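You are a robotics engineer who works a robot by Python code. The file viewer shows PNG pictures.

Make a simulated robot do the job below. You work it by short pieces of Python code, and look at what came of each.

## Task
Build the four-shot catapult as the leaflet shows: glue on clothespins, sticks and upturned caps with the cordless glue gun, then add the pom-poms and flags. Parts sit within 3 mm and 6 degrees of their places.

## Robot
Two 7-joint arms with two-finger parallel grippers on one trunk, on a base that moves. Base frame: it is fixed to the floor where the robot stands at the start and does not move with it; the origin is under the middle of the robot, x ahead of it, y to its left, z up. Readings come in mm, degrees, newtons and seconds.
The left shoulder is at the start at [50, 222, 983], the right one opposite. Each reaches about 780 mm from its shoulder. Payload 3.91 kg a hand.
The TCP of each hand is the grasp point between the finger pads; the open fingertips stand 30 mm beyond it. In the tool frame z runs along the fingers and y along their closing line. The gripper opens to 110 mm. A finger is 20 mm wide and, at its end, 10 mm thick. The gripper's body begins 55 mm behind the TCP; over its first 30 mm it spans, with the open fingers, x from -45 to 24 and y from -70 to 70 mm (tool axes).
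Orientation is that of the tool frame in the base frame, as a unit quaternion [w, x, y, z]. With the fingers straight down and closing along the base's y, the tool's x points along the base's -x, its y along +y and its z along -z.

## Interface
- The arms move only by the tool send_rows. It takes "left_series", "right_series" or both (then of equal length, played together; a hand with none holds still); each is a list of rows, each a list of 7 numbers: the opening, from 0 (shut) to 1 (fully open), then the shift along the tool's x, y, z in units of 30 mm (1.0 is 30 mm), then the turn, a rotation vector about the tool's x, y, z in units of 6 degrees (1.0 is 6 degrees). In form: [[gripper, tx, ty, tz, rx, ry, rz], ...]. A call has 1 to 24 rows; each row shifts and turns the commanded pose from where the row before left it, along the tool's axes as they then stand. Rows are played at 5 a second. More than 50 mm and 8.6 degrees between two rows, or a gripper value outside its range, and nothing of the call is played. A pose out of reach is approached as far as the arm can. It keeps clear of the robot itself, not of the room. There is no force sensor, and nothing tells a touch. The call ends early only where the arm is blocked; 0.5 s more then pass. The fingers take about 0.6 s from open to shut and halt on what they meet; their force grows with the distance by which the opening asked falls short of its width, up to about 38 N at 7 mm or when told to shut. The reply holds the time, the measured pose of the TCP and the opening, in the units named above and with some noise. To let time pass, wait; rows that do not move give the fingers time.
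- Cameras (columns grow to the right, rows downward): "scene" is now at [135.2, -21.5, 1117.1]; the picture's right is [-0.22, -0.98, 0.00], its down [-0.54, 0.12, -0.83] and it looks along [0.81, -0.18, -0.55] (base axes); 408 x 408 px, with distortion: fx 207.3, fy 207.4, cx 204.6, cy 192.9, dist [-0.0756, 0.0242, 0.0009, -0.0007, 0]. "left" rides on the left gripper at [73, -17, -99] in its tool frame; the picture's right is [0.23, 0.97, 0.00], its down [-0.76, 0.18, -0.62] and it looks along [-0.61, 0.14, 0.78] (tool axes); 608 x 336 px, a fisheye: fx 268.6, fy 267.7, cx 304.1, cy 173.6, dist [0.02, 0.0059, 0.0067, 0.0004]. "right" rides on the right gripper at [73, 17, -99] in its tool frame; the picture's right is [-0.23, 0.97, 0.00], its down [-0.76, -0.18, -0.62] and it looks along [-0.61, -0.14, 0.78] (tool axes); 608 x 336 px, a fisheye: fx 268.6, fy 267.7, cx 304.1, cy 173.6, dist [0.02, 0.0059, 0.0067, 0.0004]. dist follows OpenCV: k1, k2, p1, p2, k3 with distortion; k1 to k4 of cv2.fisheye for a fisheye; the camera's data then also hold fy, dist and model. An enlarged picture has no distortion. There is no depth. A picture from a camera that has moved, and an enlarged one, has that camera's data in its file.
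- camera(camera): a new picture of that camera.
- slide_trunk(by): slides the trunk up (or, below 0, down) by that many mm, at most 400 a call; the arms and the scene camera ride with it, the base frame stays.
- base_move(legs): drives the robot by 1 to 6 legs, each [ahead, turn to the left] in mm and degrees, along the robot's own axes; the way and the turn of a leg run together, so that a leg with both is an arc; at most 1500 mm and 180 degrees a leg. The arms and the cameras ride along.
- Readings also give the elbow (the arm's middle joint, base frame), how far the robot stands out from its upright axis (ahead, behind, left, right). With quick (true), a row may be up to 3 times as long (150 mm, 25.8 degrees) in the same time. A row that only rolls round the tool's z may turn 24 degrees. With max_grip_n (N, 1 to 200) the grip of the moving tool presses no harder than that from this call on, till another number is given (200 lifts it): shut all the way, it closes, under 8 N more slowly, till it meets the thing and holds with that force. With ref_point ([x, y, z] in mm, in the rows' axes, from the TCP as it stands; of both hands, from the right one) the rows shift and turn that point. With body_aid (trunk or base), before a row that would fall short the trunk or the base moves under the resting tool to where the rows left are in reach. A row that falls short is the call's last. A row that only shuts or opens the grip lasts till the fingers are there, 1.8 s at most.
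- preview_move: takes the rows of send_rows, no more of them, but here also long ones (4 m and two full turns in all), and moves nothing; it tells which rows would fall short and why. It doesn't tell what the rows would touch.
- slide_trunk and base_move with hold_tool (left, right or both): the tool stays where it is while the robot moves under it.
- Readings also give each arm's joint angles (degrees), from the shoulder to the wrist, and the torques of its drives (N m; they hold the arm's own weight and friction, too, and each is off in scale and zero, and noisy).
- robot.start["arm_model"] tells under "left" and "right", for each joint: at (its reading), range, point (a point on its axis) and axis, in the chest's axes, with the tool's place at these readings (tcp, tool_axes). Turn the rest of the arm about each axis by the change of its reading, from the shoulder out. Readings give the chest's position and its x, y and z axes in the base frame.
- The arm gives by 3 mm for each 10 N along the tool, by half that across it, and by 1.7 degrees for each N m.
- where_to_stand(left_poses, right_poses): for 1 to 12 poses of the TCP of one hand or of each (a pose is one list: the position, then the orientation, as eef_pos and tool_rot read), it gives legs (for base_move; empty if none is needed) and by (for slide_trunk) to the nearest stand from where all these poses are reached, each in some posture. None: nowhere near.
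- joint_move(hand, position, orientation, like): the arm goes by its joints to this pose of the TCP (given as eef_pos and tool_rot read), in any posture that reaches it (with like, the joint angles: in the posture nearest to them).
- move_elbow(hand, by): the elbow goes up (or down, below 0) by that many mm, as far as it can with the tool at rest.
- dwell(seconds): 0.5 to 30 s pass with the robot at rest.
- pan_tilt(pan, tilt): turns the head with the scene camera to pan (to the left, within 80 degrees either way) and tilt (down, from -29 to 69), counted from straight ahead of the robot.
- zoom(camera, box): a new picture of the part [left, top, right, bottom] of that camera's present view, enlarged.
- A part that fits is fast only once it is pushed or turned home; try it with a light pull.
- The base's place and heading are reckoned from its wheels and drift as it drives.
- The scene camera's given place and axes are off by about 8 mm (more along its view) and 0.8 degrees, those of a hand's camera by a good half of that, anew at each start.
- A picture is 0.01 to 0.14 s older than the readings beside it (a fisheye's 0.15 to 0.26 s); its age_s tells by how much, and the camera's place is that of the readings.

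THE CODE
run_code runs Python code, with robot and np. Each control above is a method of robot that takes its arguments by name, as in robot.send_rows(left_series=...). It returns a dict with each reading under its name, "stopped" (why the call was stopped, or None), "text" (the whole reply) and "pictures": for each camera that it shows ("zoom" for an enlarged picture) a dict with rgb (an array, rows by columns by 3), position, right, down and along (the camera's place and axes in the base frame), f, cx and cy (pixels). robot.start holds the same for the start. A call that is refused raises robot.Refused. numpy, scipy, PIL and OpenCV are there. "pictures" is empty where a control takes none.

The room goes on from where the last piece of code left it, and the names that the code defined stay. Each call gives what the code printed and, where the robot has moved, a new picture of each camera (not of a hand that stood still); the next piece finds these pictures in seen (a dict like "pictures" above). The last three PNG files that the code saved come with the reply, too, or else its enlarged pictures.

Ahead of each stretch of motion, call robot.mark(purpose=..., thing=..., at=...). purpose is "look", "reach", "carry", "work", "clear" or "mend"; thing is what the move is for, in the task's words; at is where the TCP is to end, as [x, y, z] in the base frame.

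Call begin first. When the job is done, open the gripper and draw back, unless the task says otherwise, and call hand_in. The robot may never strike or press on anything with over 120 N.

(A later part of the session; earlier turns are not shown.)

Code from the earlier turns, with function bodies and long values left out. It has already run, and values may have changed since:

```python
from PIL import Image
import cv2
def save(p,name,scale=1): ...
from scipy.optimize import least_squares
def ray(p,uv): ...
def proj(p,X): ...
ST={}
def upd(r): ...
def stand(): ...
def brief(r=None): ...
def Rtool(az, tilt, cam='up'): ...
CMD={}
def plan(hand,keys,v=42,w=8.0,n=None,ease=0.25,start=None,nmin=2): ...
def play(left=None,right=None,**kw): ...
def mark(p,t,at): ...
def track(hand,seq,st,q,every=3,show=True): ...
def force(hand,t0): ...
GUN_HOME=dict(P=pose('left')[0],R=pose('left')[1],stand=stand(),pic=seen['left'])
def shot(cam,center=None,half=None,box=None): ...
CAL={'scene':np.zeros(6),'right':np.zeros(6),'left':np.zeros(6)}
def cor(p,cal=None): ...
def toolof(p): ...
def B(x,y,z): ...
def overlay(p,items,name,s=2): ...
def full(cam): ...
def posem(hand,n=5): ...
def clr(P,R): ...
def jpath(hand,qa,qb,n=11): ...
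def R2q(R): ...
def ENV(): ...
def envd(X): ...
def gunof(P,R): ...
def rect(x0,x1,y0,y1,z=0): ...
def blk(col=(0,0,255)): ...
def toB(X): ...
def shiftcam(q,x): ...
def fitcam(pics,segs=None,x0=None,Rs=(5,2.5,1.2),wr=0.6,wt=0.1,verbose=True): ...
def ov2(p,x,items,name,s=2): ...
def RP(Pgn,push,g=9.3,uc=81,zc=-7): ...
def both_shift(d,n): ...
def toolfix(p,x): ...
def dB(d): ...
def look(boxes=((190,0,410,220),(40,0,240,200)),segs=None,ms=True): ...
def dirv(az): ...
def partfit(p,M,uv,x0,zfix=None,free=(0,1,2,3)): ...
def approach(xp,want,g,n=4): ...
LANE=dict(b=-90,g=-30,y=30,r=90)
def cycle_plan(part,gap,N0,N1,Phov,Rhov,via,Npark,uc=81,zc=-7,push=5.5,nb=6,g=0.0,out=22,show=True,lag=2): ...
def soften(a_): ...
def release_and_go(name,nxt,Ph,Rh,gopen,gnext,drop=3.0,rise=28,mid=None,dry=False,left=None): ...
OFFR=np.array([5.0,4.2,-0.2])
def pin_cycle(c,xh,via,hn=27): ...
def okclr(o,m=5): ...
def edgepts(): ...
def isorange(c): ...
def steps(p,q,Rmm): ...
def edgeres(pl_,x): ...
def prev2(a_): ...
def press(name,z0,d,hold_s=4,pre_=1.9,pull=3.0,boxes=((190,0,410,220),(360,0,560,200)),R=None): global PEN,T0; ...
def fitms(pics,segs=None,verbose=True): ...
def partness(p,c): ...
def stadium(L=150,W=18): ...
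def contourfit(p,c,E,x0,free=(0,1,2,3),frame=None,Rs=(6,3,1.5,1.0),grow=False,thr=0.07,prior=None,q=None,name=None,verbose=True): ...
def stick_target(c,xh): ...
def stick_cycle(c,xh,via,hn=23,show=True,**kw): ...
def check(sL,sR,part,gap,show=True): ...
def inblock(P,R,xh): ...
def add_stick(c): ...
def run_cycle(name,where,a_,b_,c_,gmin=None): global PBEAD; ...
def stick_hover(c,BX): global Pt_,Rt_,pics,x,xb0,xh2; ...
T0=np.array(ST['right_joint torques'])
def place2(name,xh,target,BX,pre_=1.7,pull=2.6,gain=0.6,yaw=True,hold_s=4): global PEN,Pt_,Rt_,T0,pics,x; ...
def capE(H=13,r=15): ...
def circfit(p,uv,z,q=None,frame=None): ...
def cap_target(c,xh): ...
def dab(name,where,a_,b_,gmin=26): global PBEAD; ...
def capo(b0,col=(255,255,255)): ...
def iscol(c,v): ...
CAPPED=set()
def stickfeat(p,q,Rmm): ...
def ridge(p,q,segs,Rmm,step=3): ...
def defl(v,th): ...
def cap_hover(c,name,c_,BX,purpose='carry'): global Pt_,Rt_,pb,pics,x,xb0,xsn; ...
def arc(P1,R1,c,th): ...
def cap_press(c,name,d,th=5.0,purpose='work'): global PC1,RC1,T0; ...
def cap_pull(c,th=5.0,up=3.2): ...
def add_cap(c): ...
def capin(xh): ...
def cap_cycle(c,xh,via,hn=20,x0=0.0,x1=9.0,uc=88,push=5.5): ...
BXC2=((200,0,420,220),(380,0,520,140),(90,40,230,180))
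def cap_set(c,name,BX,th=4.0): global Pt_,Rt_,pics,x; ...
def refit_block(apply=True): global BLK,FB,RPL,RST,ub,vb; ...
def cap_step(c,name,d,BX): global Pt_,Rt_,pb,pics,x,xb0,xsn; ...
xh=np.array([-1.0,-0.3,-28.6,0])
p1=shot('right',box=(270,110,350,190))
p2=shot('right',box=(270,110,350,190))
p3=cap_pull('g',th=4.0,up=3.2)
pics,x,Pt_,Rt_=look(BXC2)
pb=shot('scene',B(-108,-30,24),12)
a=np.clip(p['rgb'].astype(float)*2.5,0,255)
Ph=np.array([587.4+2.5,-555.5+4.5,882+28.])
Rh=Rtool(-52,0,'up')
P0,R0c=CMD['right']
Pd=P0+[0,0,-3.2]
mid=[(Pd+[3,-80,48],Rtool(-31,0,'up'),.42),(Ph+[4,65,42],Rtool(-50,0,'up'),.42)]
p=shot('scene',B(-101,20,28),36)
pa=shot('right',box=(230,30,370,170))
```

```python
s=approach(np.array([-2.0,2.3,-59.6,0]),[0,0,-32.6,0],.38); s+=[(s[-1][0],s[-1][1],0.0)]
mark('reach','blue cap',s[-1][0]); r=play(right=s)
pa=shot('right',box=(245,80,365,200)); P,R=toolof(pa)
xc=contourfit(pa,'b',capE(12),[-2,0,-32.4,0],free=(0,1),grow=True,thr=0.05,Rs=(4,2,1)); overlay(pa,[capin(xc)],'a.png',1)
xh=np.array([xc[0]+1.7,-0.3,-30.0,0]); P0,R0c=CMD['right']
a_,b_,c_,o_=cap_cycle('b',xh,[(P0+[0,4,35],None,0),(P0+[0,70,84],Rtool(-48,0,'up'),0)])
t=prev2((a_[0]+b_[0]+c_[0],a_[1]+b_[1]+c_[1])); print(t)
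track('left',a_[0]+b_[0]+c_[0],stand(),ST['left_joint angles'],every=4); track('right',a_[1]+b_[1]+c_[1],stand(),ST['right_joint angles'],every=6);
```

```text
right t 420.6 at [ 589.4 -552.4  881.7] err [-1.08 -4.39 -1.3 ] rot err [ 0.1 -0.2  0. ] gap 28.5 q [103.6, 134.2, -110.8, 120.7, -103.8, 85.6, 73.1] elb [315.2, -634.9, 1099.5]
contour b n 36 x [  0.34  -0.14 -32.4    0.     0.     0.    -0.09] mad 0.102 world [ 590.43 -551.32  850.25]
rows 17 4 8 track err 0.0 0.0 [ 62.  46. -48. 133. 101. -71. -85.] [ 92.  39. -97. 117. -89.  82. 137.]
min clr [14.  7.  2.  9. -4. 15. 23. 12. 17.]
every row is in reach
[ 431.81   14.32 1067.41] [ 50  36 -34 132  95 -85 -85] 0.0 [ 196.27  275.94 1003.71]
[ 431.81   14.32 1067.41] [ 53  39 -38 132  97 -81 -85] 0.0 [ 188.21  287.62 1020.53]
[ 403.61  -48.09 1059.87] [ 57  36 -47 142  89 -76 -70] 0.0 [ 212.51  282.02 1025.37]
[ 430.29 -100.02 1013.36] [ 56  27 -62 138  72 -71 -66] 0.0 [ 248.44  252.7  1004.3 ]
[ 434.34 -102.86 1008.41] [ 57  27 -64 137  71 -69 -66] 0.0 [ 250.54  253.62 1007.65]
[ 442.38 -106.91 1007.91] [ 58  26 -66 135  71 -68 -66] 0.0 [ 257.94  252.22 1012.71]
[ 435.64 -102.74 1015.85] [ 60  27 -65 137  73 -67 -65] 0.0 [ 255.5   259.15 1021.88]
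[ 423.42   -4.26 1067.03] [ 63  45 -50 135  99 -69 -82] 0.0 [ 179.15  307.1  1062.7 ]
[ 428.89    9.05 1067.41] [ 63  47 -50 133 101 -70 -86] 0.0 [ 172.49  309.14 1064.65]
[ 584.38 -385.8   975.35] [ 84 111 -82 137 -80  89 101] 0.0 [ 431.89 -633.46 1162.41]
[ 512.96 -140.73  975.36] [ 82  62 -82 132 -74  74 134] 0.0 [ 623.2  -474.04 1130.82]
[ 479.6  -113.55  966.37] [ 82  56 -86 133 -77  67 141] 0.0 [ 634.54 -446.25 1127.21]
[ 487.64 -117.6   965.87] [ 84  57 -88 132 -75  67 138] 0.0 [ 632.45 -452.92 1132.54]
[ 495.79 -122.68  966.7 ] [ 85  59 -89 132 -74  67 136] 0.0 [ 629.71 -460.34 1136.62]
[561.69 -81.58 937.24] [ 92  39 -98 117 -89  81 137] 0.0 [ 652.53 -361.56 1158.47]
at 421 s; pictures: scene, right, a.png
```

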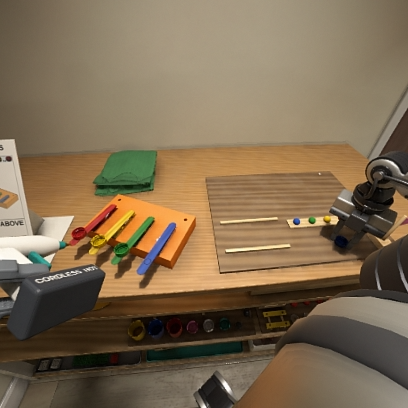

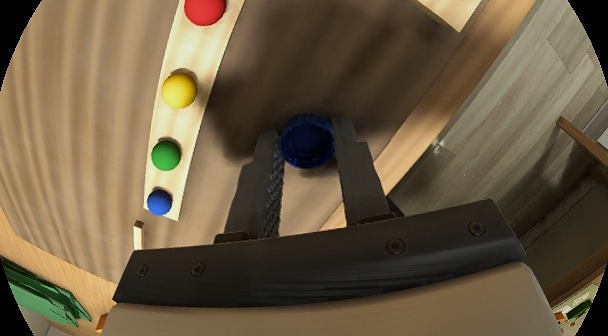

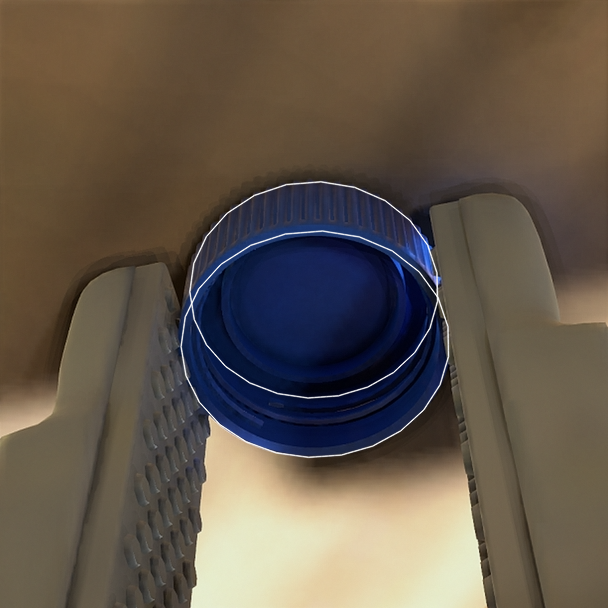

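```python
xh=np.array([1.0,-0.3,-31.5,0]); P0,R0c=CMD['right']
a_,b_,c_,o_=cap_cycle('b',xh,[(P0+[0,4,35],None,0),(P0+[0,70,84],Rtool(-48,0,'up'),0)])
BXC3=((200,0,420,220),(90,40,230,180),(40,80,170,210))
if okclr(o_,3) and dab('blue cap','the blue ring',a_,b_):
    CAPPED.add('b'); cap_hover('b','blue cap',c_,BXC3)
```

```text
rows 17 4 8 track err 0.0 0.0 [ 62.  46. -48. 133. 101. -71. -85.] [ 92.  40. -97. 117. -89.  82. 137.]
min clr [14.  8.  4.  9. -4. 15. 23. 12. 17.]
left t 424.0 at [ 423.8  -95.7 1019.1] err [-1.86  1.08  0.09] rot err [ 0.1 -0.1  0. ] gap 26.7 q [40.9, 17.0, -47.9, 138.4, 67.7, -88.0, -72.3] elb [240.3, 195.1, 942.2]
right t 424.0 at [ 474.7 -117.4  964.7] err [-4.9  -3.85 -1.67] rot err [-0.1 -0.3 -0.2] gap 28.5 q [94.7, 55.9, -100.9, 133.6, -73.8, 59.3, 139.0] elb [627.6, -447.2, 1163.3]
left t 426.5 at [ 440.7 -105.  1010.5] err [-1.68  1.91  2.59] rot err [ 0.1 -0.2  0.1] gap 26.7 q [41.0, 15.2, -50.4, 134.5, 65.1, -86.2, -74.2] elb [245.8, 190.7, 941.7]
right t 426.5 at [ 484.9 -119.8  963.8] err [-2.74 -2.2  -2.07] rot err [-0.2 -0.   0. ] gap 28.5 q [94.4, 57.5, -100.7, 132.3, -72.3, 60.6, 135.6] elb [628.0, -456.1, 1162.9]
left t 428.5 at [ 428.3   10.3 1068.8] err [-0.59  1.25  1.39] rot err [ 0.1 -0.3 -0. ] gap 26.7 q [44.9, 28.1, -27.6, 132.1, 90.9, -93.4, -83.6] elb [208.9, 249.4, 975.9]
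right t 428.5 at [560.7 -85.4 937.7] err [-1.99 -3.32 -0.98] rot err [-0.1 -0.2  0.1] gap 28.5 q [98.7, 39.2, -105.2, 117.5, -86.2, 76.3, 135.8] elb [647.7, -361.0, 1188.9]
fit 145 [-4.57 -0.71  1.25  0.2   1.77 -0.98]
TCP in block [-99.92 -92.63  58.99] rot [-0.18  3.33 -0.07] cmd [-95.24 -85.85  58.81]
[-100.76  -93.03   27.48   -0.08    3.33   -0.19]
fitcam n [27, 71, 74] x [-0.4   0.65  0.02 -0.13 -0.1  -0.14] mad 0.226
at 429 s; pictures: scene, right, left, b.png, a.png, c.png
```

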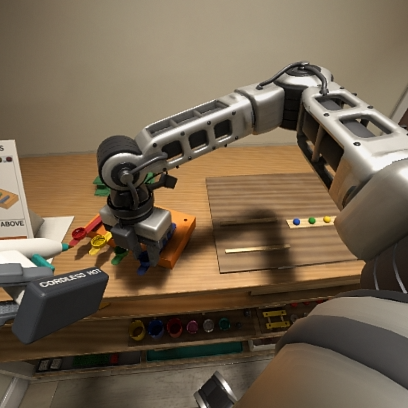

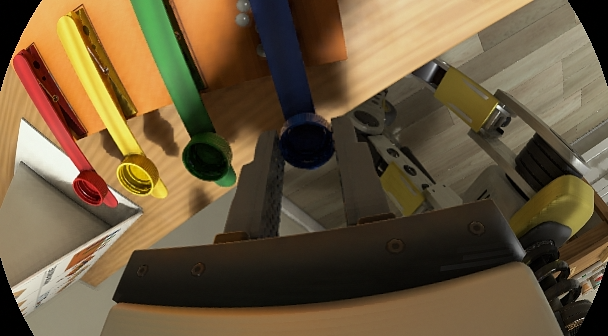

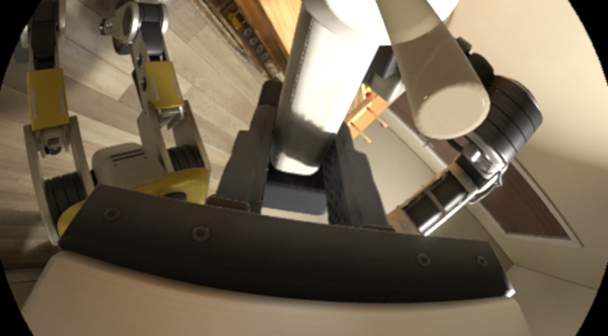

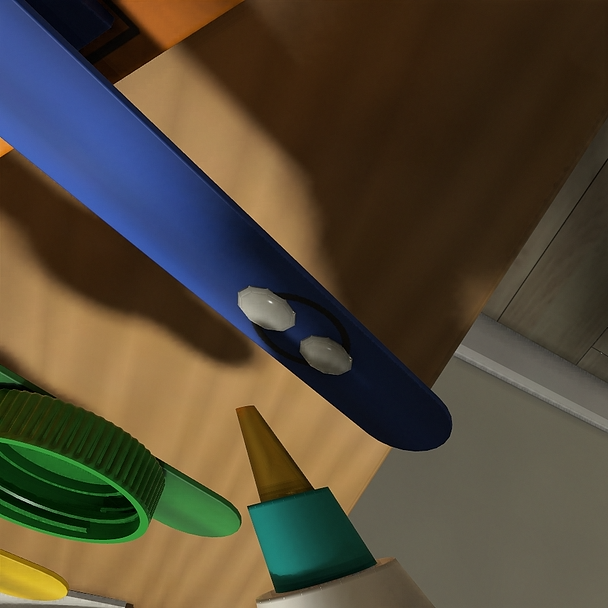

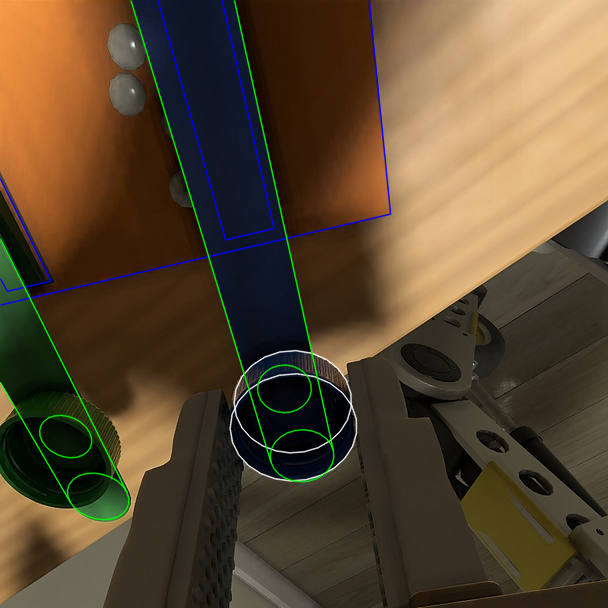

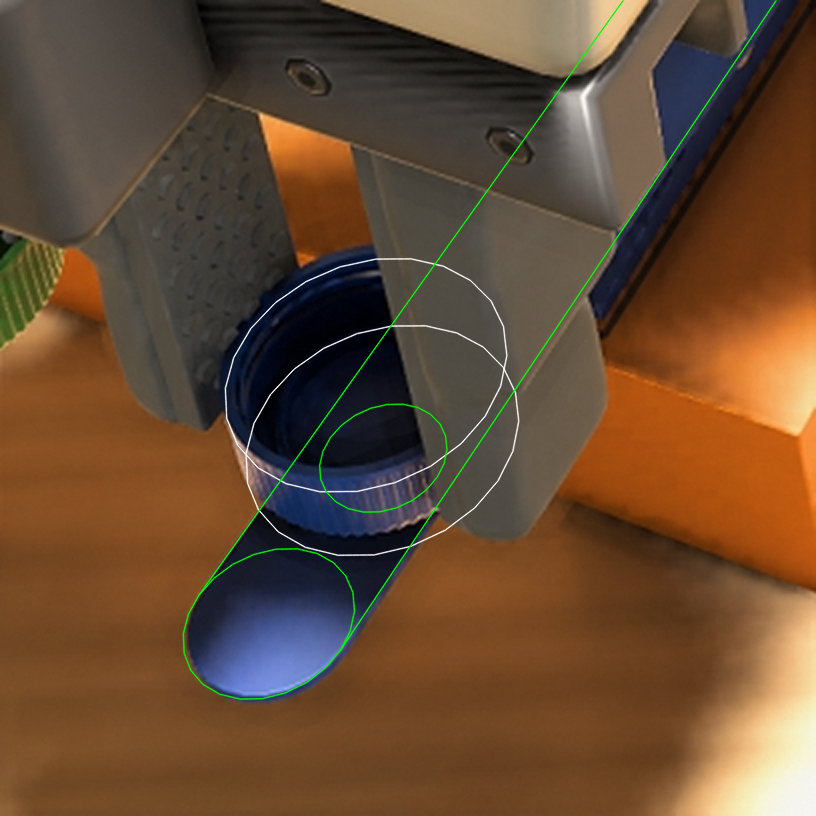

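```python
xh=np.array([1.7,-0.1,-29.6,0])
cap_step('b','blue cap',[-0.5,1.0,-5.7],BXC3)
```

```text
right t 429.4 at [560.6 -85.4 932.6] err [-2.09 -4.44 -0.38] rot err [-0.1 -0.1  0.2] gap 28.5 q [98.8, 38.9, -106.2, 117.5, -86.7, 75.3, 136.0] elb [648.4, -359.0, 1183.7]
fit 147 [-5.2   1.69  0.94 -0.98 -0.62 -0.19]
TCP in block [-100.17  -90.35   52.65] rot [-0.17  2.7   0.08] cmd [-95.74 -84.85  53.11]
[-99.87 -90.54  23.     0.07   2.7   -0.17]
fitcam n [30, 77, 72] x [-0.14  1.38  0.56 -0.34  0.08 -0.33] mad 0.24
ray in block [ 0.54 -0.1   0.84] px per mm along it [ 2.08 -7.83] px per mm y [-7.61 -2.89]
at 429 s; pictures: scene, right, c.png
```

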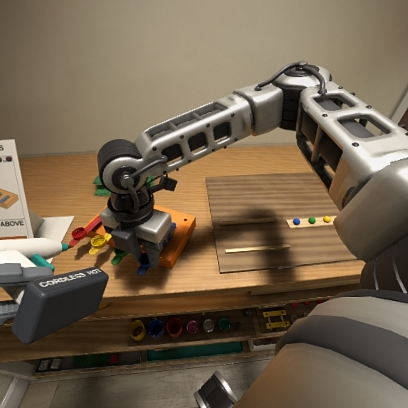

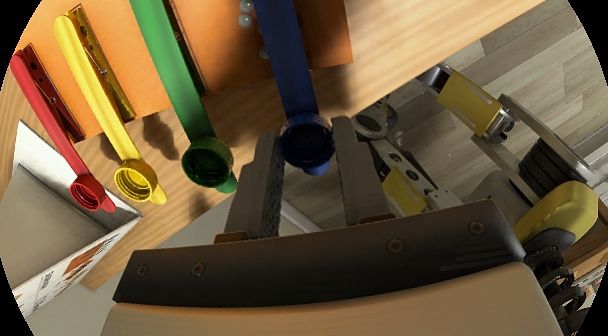

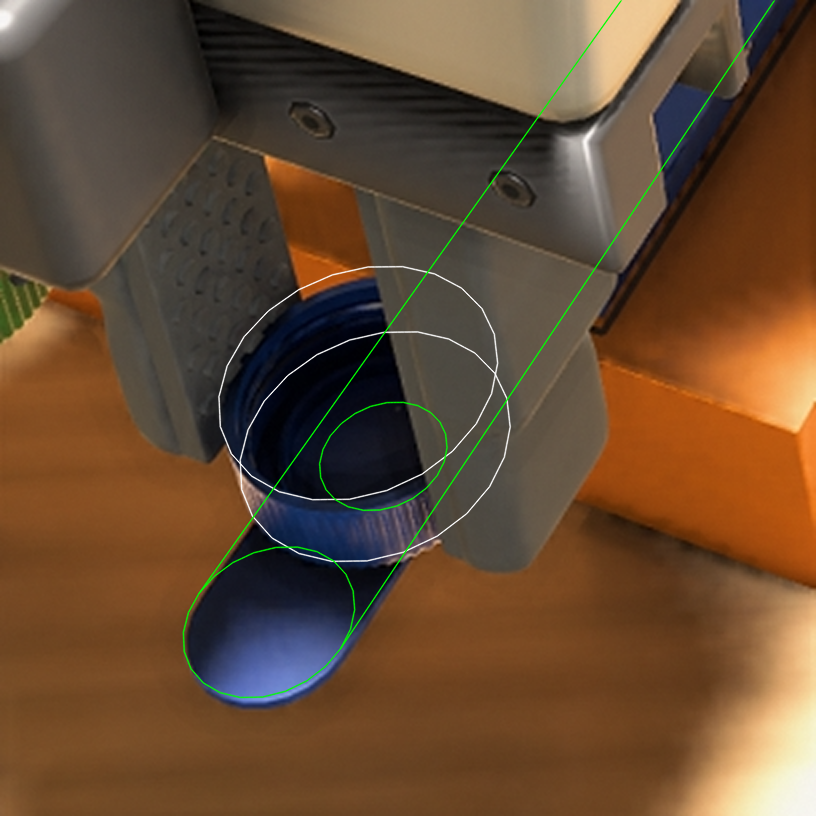

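```python
cap_press('b','blue cap',[-0.8,-0.2,-1.8],th=4.0)
Image.open('c.png').save('d.png')
upd(robot.dwell(seconds=9))
p3=cap_pull('b',th=4.0,up=3.2)
pics,x,Pt_,Rt_=look(BXC3); print(inblock(Pt_,Rt_,xh))
```

```text
right t 430.7 at [556.3 -83.3 925. ] err [-2.98 -3.83 -0.8 ] rot err [-0.1 -0.2  0.1] gap 28.4 q [98.9, 36.0, -107.7, 118.2, -90.1, 76.5, 140.1] elb [646.1, -345.9, 1183.9]
[ 0.3  -0.31  1.76]
right t 440.8 at [561.1 -83.8 931.7] err [-0.79 -3.02 -2.68] rot err [ 0.1 -0.   0.1] gap 28.4 q [98.5, 38.9, -105.8, 117.5, -86.6, 75.4, 136.1] elb [643.0, -359.9, 1181.8]
[ 0.88 -1.21 -1.84]
fit 140 [-4.61  2.17 -1.36 -1.37 -1.3  -0.51]
TCP in block [-101.6   -90.02   50.33] rot [-0.06  2.75  0.14] cmd [-96.54 -85.05  54.51]
[-101.32  -90.15   20.68    0.14    2.75   -0.05]
at 441 s; pictures: scene, b.png, d.png, c.png
```

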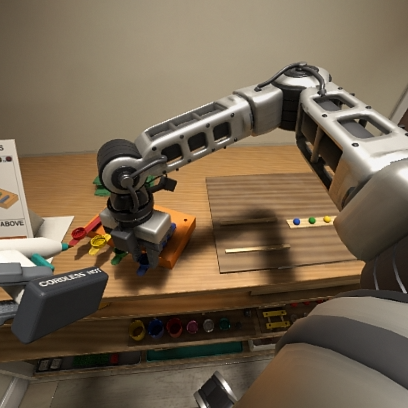

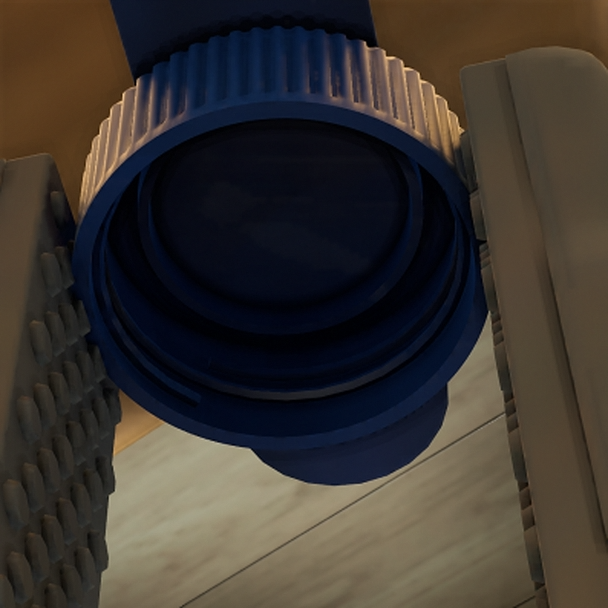

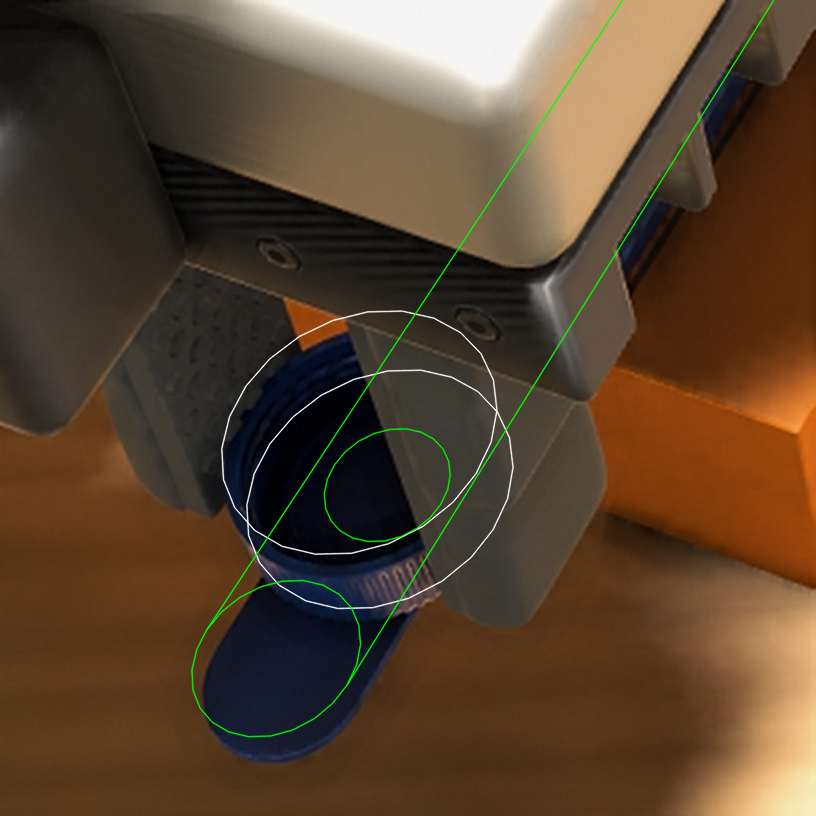

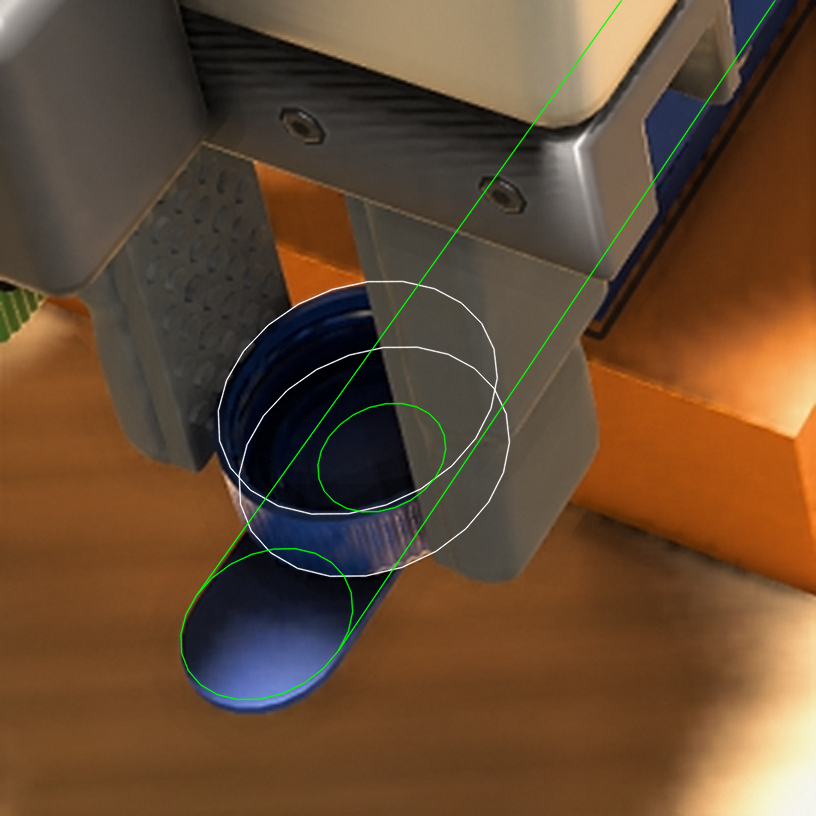

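```python
P0,R0c=CMD['right']; pbA=shot('scene',B(-101,-90,28),22)
play(right=plan('right',[(P0+[0,0,3.8],R0c)],n=2)); print(force('right',T0))
pbB=shot('scene',B(-101,-90,28),22); save(np.hstack([pbA['rgb'],pbB['rgb']]),'c.png',1.6)
pics,x,Pt_,Rt_=look(BXC3); print(inblock(Pt_,Rt_,xh)); save(shot('right',box=(270,110,350,190)),'b.png',1)
```

```text
right t 441.6 at [560.8 -83.  935.7] err [-1.09 -2.22 -2.48] rot err [-0.1 -0.   0.1] gap 28.5 q [98.8, 38.7, -105.5, 117.3, -86.1, 75.8, 136.1] elb [647.8, -360.7, 1184.7]
[ 1.55 -2.03 -4.78]
fit 148 [-3.52  1.55 -0.56 -1.2  -1.41  1.54]
TCP in block [-100.73  -90.1    53.49] rot [-0.15  2.66  0.58] cmd [-96.54 -85.05  58.31]
[-100.4   -90.27   23.85    0.58    2.66   -0.14]
at 442 s; pictures: scene, right, c.png, b.png
```

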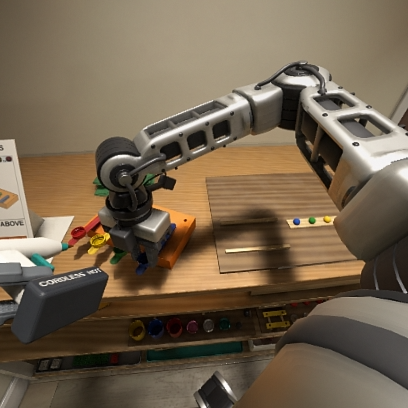

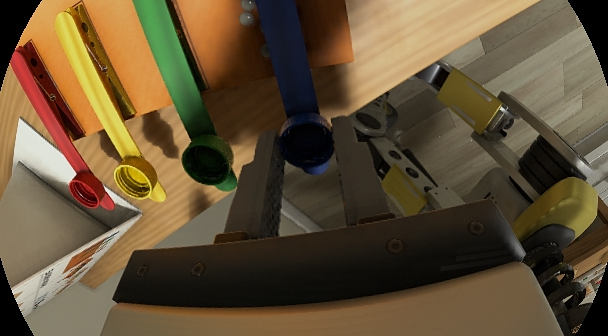

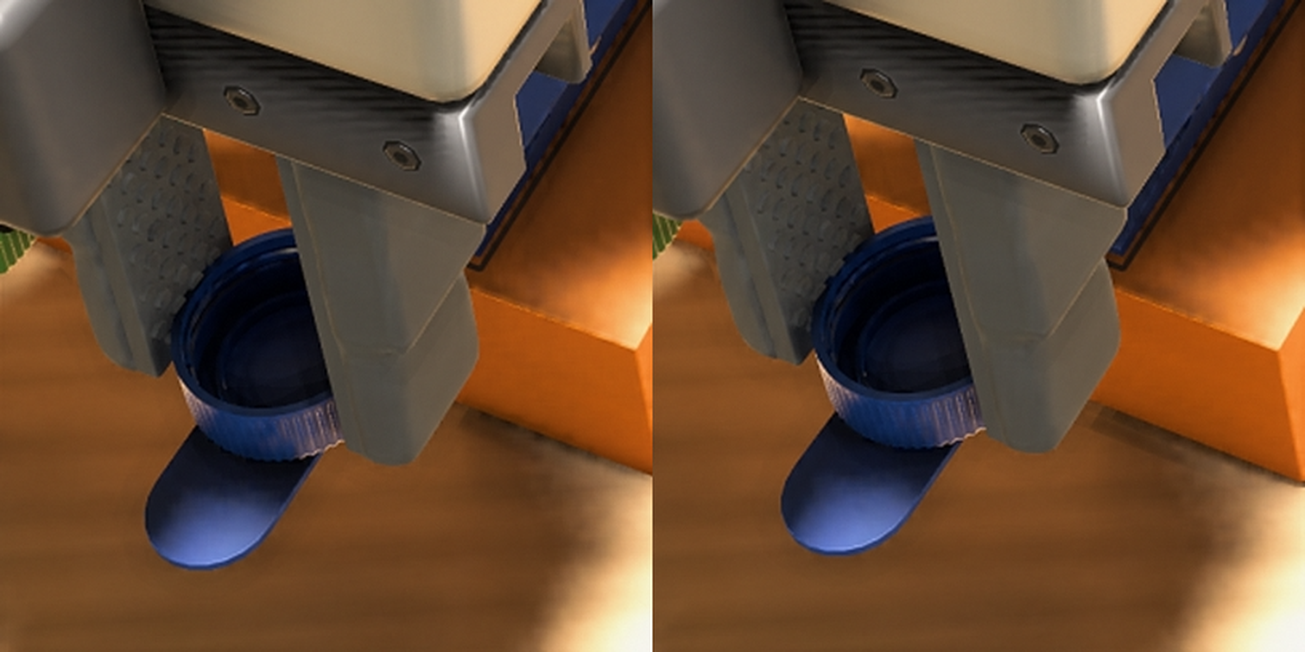

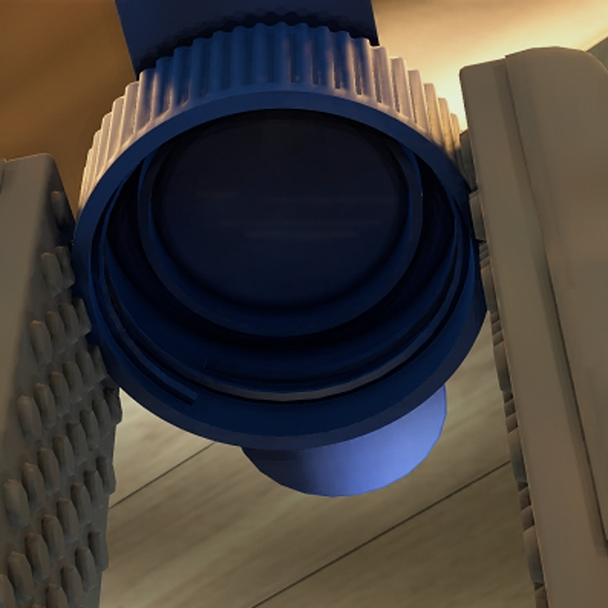

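```python
POM=dict(b=(664.2,-464.5),g=(663.7,-509.5),y=(663,-554.5),r=(662.3,-599.5))
Ph=np.array([POM['b'][0]+2.3,POM['b'][1]+3.8,860.5+28.5+26]); Rh=Rtool(-27,0,'up')
P0,R0c=CMD['right']; Pd=P0+[0,0,-3.4]
mid=[(Pd+[22,-75,46],None,.34),(Ph+[-14,60,36],Rh,.3)]
_=release_and_go('blue cap','blue pom-pom',Ph,Rh,.42,.3,drop=3.4,rise=26,mid=mid); add_cap('b')
refit_block()
p=shot('scene',B(-101,-40,28),40); ov2(p,np.zeros(6),[capo((-101,LANE[c],21.5,0,3.2)) for c in 'rygb']+[blk()],'c.png',3)
pa=shot('right',box=(230,30,370,170)); save(pa,'a.png',1)
```

```text
end q [ 88. 110. -98. 118. -94.  81.  68.] 0.0
min clr [ 74.  43.  43. 115. 143. 115.  79. 148. 111.]
13 every row is in reach
right t 442.2 at [560.3 -83.7 934.1] err [-1.59 -2.92 -0.68] rot err [0.1 0.1 0.1] gap 46.5 q [98.5, 38.9, -105.6, 117.4, -86.4, 75.6, 135.9] elb [646.9, -362.2, 1182.8]
right t 445.2 at [ 662.4 -463.6  913.4] err [-4.1 -2.9 -1.6] rot err [-0.1 -0.1 -0.1] gap 33.6 q [104.0, 111.6, -109.6, 117.5, -97.6, 86.6, 66.5] elb [430.9, -631.9, 1123.6]
block [686.36 -48.23 -26.72 879.87] -> [685.53 -47.56 -27.31 879.87] n 314 mad 0.148
at 445 s; pictures: scene, right, c.png, a.png
```

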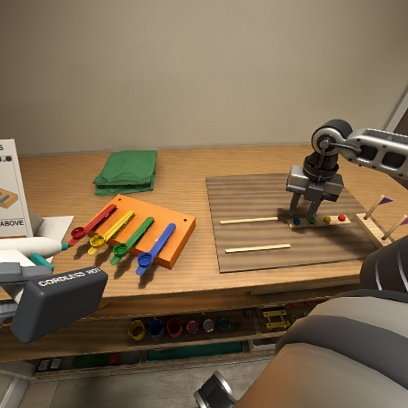

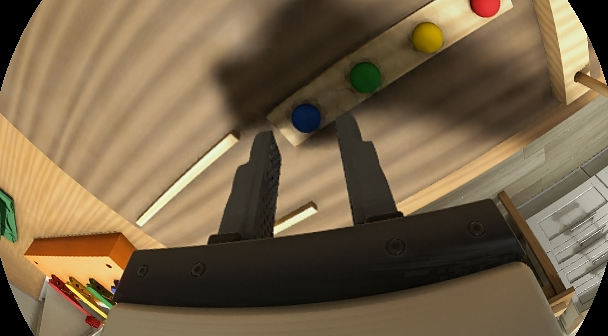

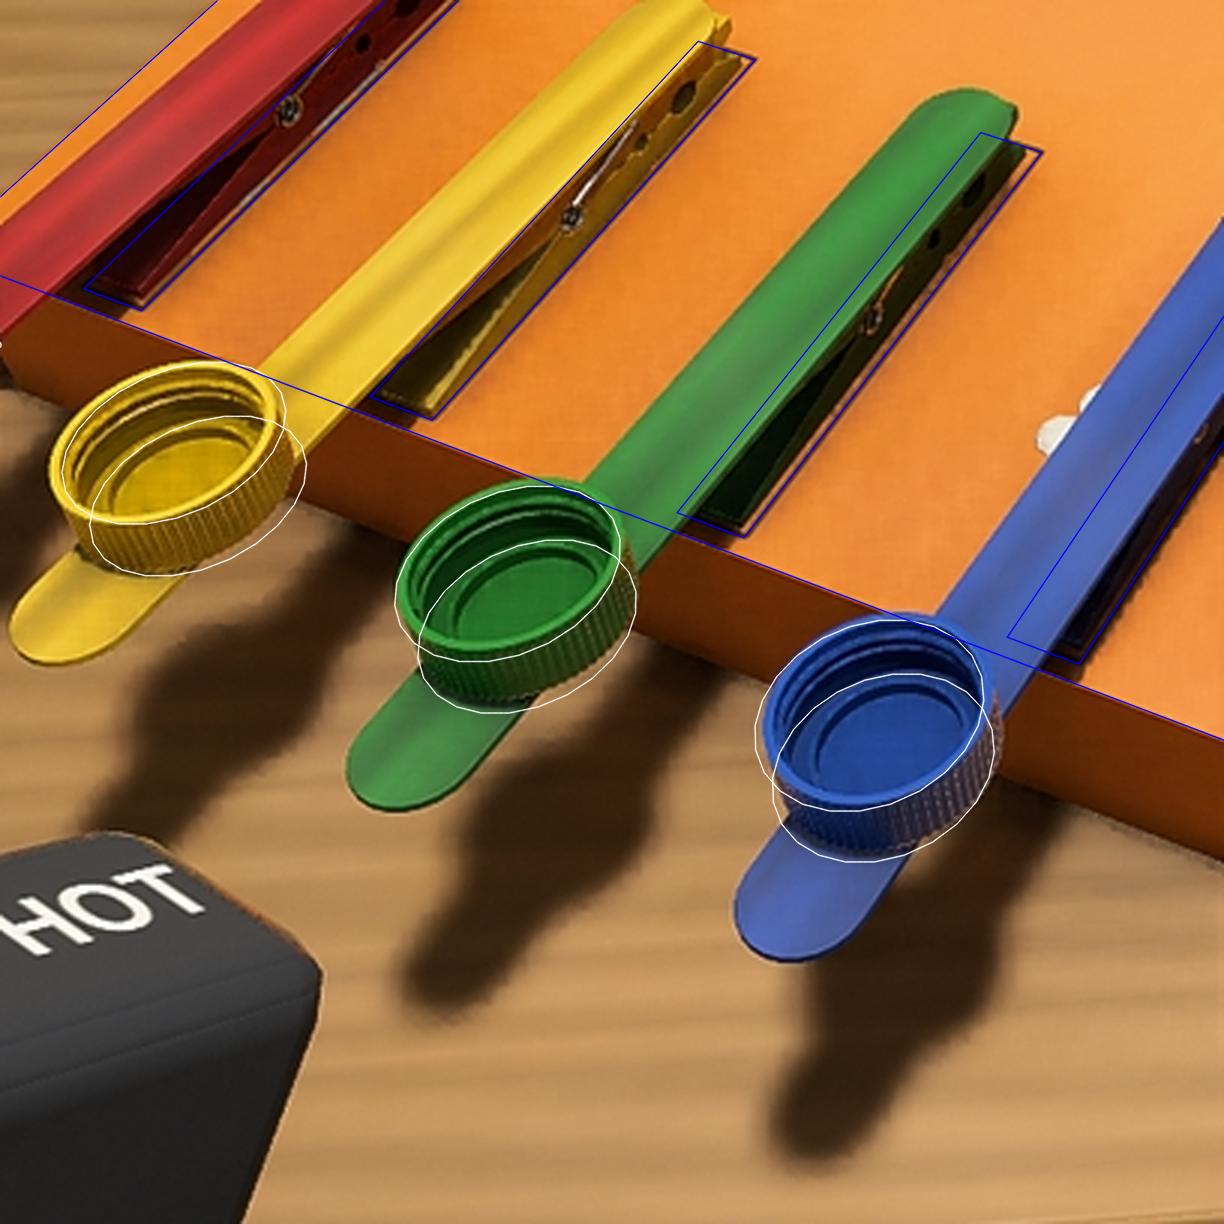

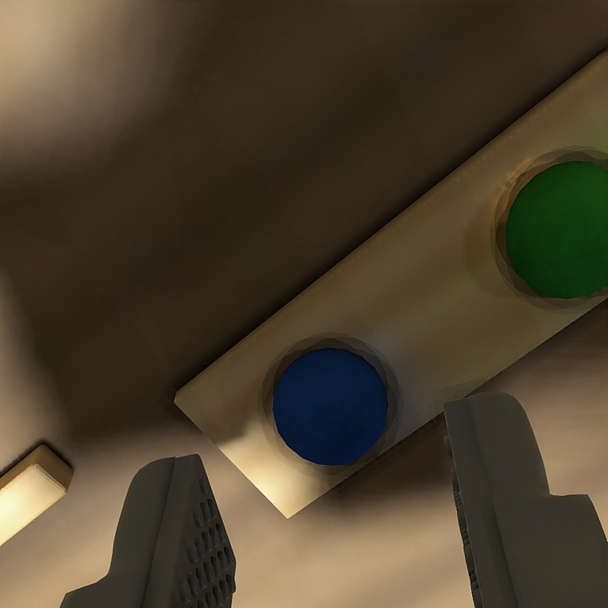

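```python
import inspect
print(POM, GUN_HOME, OFFR, CAL)
brief()
f1=full('right'); save(f1,'a.png',1.6); f2=full('scene'); save(f2,'b.png',2)
pa=shot('right',box=(230,30,370,170)); save(pa,'c.png')
```

```text
{'b': (664.2, -464.5), 'g': (663.7, -509.5), 'y': (663, -554.5), 'r': (662.3, -599.5)} {'P': array([ 777.9, -673.9,  946.6]), 'R': array([[-0.01, -1.  , -0.03],
       [-0.31,  0.03, -0.95],
       [ 0.95,  0.  , -0.31]]), 'stand': (188.5, -185.3, -75.9, 1151.5), 'pic': {'position': array([ 796.7, -602. , 1045. ]), 'right': array([-0.97, -0.05,  0.22]), 'down': array([-0.16,  0.83, -0.53]), 'along': array([-0.16, -0.55, -0.82]), 'f': 268.6, 'cx': 304.1, 'cy': 173.6, 'fy': 267.7, 'dist': array([0.02, 0.01, 0.01, 0.  ]), 'model': 'fisheye', 'age_s': 0.202, 'rgb': array([[[0, 0, 0],
        [2, 2, 1],
        [1, 1, 2],
        ...,
        [0, 0, 0],
        [1, 2, 1],
        [0, 2, 0]],

       [[0, 0, 0],
        [0, 0, 0],
        [0, 0, 1],
        ...,
        [0, 1, 1],
        [0, 0, 0],
        [0, 0, 0]],

       [[0, 0, 0],
        [0, 0, 0],
        [0, 0, 0],
        ...,
        [0, 1, 1],
        [0, 0, 0],
        [0, 0, 0]],

       ...,

       [[1, 1, 1],
        [0, 1, 0],
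        [0, 0, 0],
        ...,
        [0, 0, 0],
        [0, 1, 1],
        [0, 0, 0]],

       [[0, 0, 0],
        [0, 0, 0],
        [0, 0, 0],
        ...,
        [1, 1, 1],
        [1, 1, 1],
        [0, 0, 0]],

       [[0, 0, 0],
        [0, 0, 0],
        [0, 0, 0],
        ...,
        [1, 0, 0],
        [1, 0, 0],
        [1, 1, 0]]], shape=(336, 608, 3), dtype=uint8)}} [ 5.   4.2 -0.2] {'scene': array([ 7.11, -4.31,  2.08, -5.79,  0.27,  1.98]), 'right': array([-2.83, -2.21, -4.32, -1.66,  8.27, -9.83]), 'left': array([-0.11,  1.54,  3.18, -7.11, 14.56,  5.17])}
t 445.2 stopped None base [193.2, -185.0, 32.5] chest [189.0, -185.4, 1150.7]
left [ 428.5   10.4 1069. ] z [0.351, -0.66, -0.665] x [0.738, 0.631, -0.237] gap 26.7 q [44.9, 27.4, -27.0, 132.0, 90.9, -94.2, -83.4] elbow [213.7, 247.4, 974.8]
right [ 662.4 -463.6  913.4] z [0.001, -0.002, -1.0] x [0.89, -0.455, 0.002] gap 33.6 q [104.0, 111.6, -109.6, 117.5, -97.6, 86.6, 66.5] elbow [430.9, -631.9, 1123.6]
at 445 s; pictures: a.png, b.png, c.png
```

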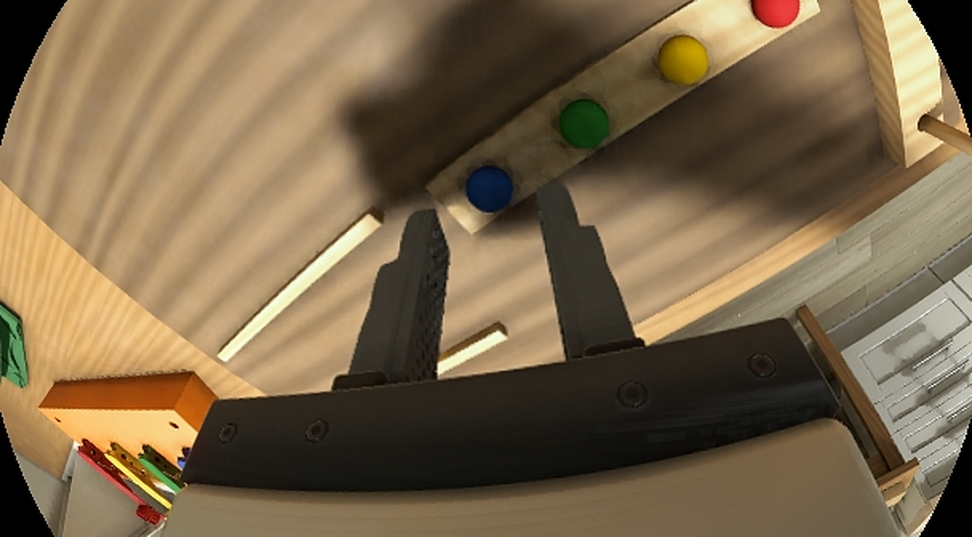

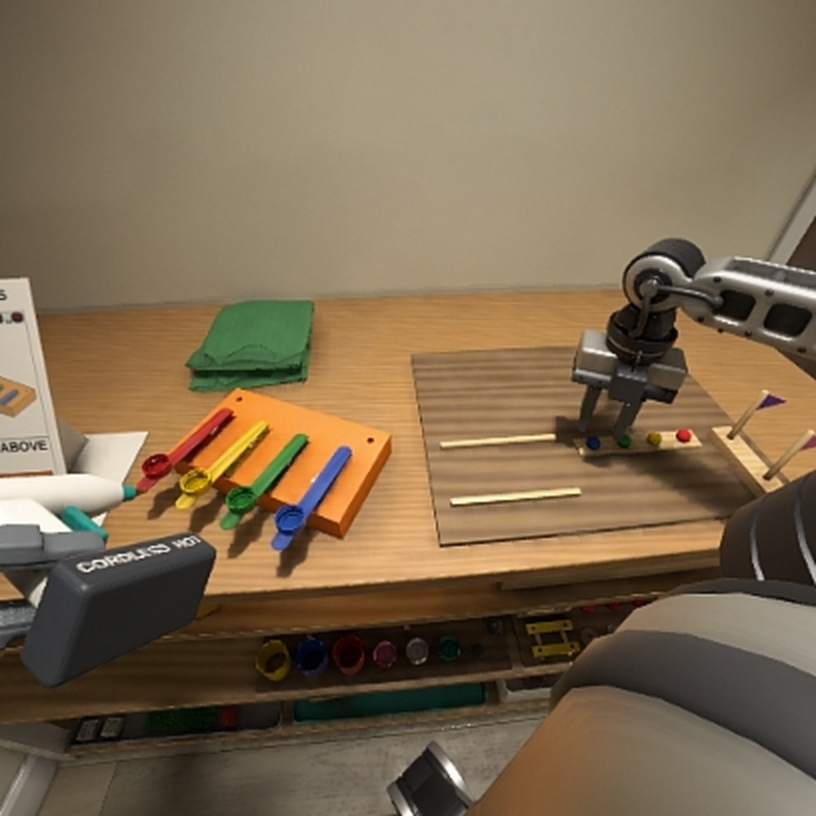

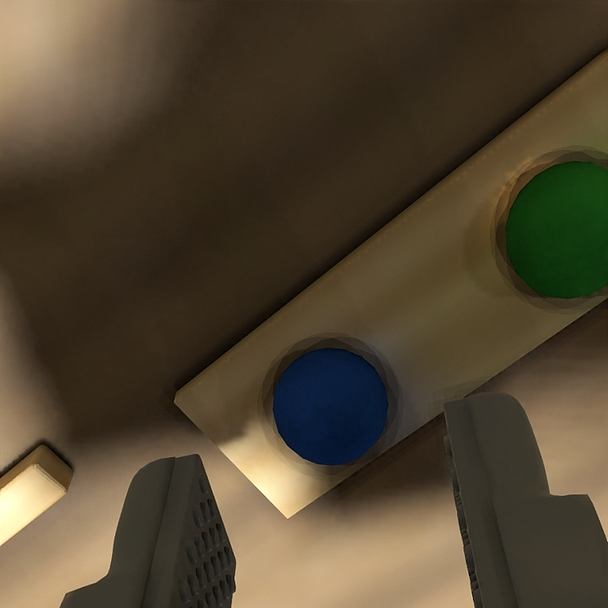

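```python
p1=shot('right',box=(275,90,335,150)); im=np.clip((p1['rgb']/255.)**0.6*255,0,255); save(im,'a.png')
p2=shot('scene',[663.7,-532,860],36); save(p2,'b.png',2)
p3=shot('right',box=(340,0,520,110)); save(p3,'c.png',1.5)
print(p1['rgb'].shape,p2['rgb'].shape,p3['rgb'].shape)
```

```text
(608, 608, 3) (408, 408, 3) (608, 608, 3)
at 445 s; pictures: a.png, b.png, c.png
```

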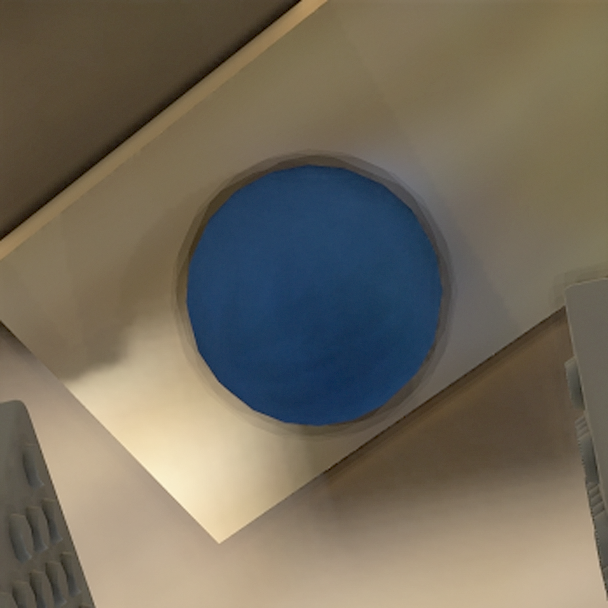

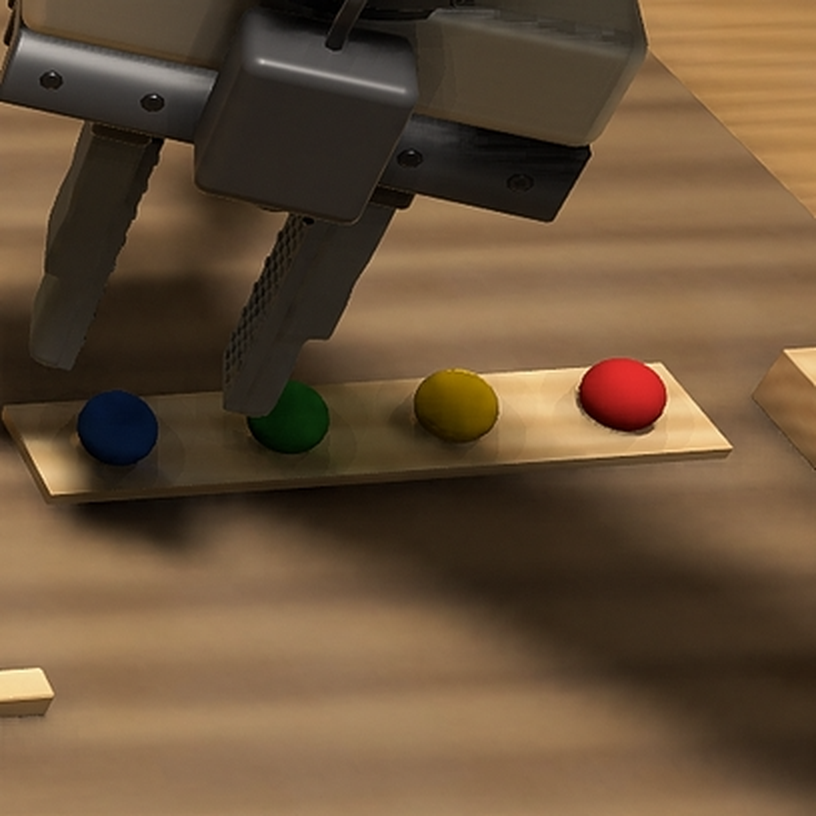

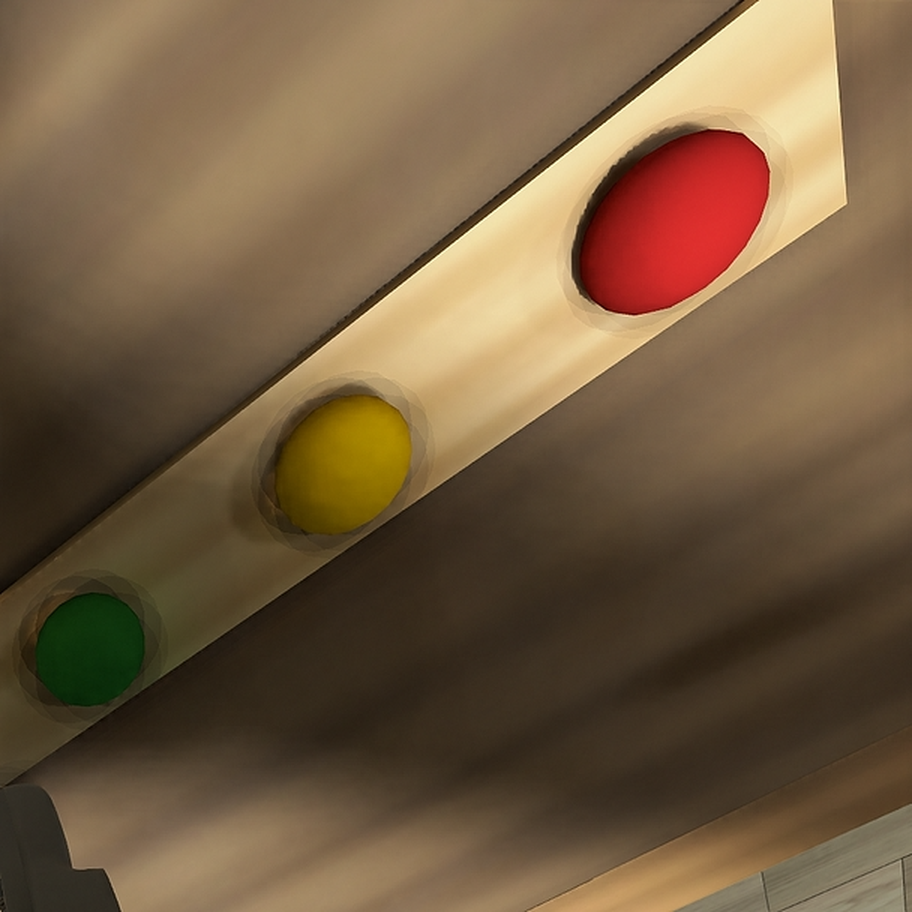

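```python
def cmask(p,c):
    a=p['rgb'].astype(float); r,g,b=a[...,0],a[...,1],a[...,2]; s=r+g+b+1e-6
    if c=='b': return (b>r*1.25)&(b>g*1.05)
    if c=='g': return (g>r*1.5)&(g>b*1.15)
    if c=='r': return (r>g*2.3)&(r>b*2.3)
    if c=='y': return (b<0.22*g)&(r<g*1.6)&(r>g*.9)
def ballcone(p,c,seed=None,q=None,keep=None,dbg=None):
    m=cmask(p,c).astype(np.uint8); m=cv2.morphologyEx(m,cv2.MORPH_OPEN,np.ones((3,3),np.uint8))
    cs,_=cv2.findContours(m,cv2.RETR_EXTERNAL,cv2.CHAIN_APPROX_NONE)
    if seed is not None: cs=[k for k in cs if cv2.pointPolygonTest(k,(float(seed[0]),float(seed[1])),True)>-5]
    k=max(cs,key=cv2.contourArea)[:,0].astype(float); H_,W_=m.shape
    k=k[(k[:,0]>1)&(k[:,1]>1)&(k[:,0]<W_-2)&(k[:,1]<H_-2)]
    if keep is not None: k=k[keep(k)]
    q=q or cor(p); V=ray(q,k); V/=np.linalg.norm(V,axis=1)[:,None]; a0=V.mean(0); a0/=np.linalg.norm(a0)
    e1=np.cross(a0,[1,0,0.]); e1/=np.linalg.norm(e1); e2=np.cross(a0,e1)
    ax=lambda v:(a0+v[0]*e1+v[1]*e2)/np.linalg.norm(a0+v[0]*e1+v[1]*e2)
    f=lambda v:(np.arccos(np.clip(V@ax(v),-1,1))-v[2])*p['f']
    so=least_squares(f,[0,0,np.arccos(V@a0).mean()],loss='cauchy',f_scale=1.0,x_scale=1e-3)
    return np.array(q['position']),ax(so.x),so.x[2]+0.5/p['f'],np.median(np.abs(so.fun))
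for c in 'bgyr':
    ph=shot('right',list(POM[c])+[860],26); o,a,al,e=ballcone(ph,c)
    ps=shot('scene',list(POM[c])+[860],18); o2,a2,al2,e2=ballcone(ps,c,seed=proj(cor(ps),list(POM[c])+[860]))
    A=np.c_[a,-a2]; t=np.linalg.lstsq(A,o2-o,rcond=None)[0]
    print(c,'hand r=9:',o+a*9/np.sin(al),'r=9.25',o+a*9.25/np.sin(al),round(e,2),'| scene z860',o2+a2*(860-o2[2])/a2[2],'r',round(np.sin(al2)*(860-o2[2])/a2[2],2),'| tri',o+a*t[0],o2+a2*t[1],'r',round(t[0]*np.sin(al),2))
```

```text
b hand r=9: [ 666.72 -466.28  866.67] r=9.25 [ 665.11 -465.01  862.6 ] 0.42 | scene z860 [ 663.98 -462.76  860.  ] r 9.37 | tri [ 663.84 -463.99  859.38] [ 664.5  -463.18  859.37] r 9.45
g hand r=9: [ 666.15 -509.25  866.23] r=9.25 [ 664.52 -509.17  862.16] 0.41 | scene z860 [ 663.31 -507.56  860.  ] r 9.26 | tri [ 663.42 -509.11  859.38] [ 664.01 -508.22  859.16] r 9.42
y hand r=9: [ 665.86 -552.26  866.49] r=9.25 [ 664.23 -553.37  862.41] 0.44 | scene z860 [ 663.06 -552.43  860.  ] r 9.17 | tri [ 663.16 -554.1   859.74] [ 663.67 -553.09  859.26] r 9.41
r hand r=9: [ 665.82 -594.79  867.34] r=9.25 [ 664.19 -597.08  863.3 ] 0.35 | scene z860 [ 662.6  -597.01  860.  ] r 9.36 | tri [ 662.86 -598.95  860.  ] [ 663.27 -597.82  859.2 ] r 9.45
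at 445 s; pictures: 1236_zoom.png, 1238_zoom.png, 1240_zoom.png
```

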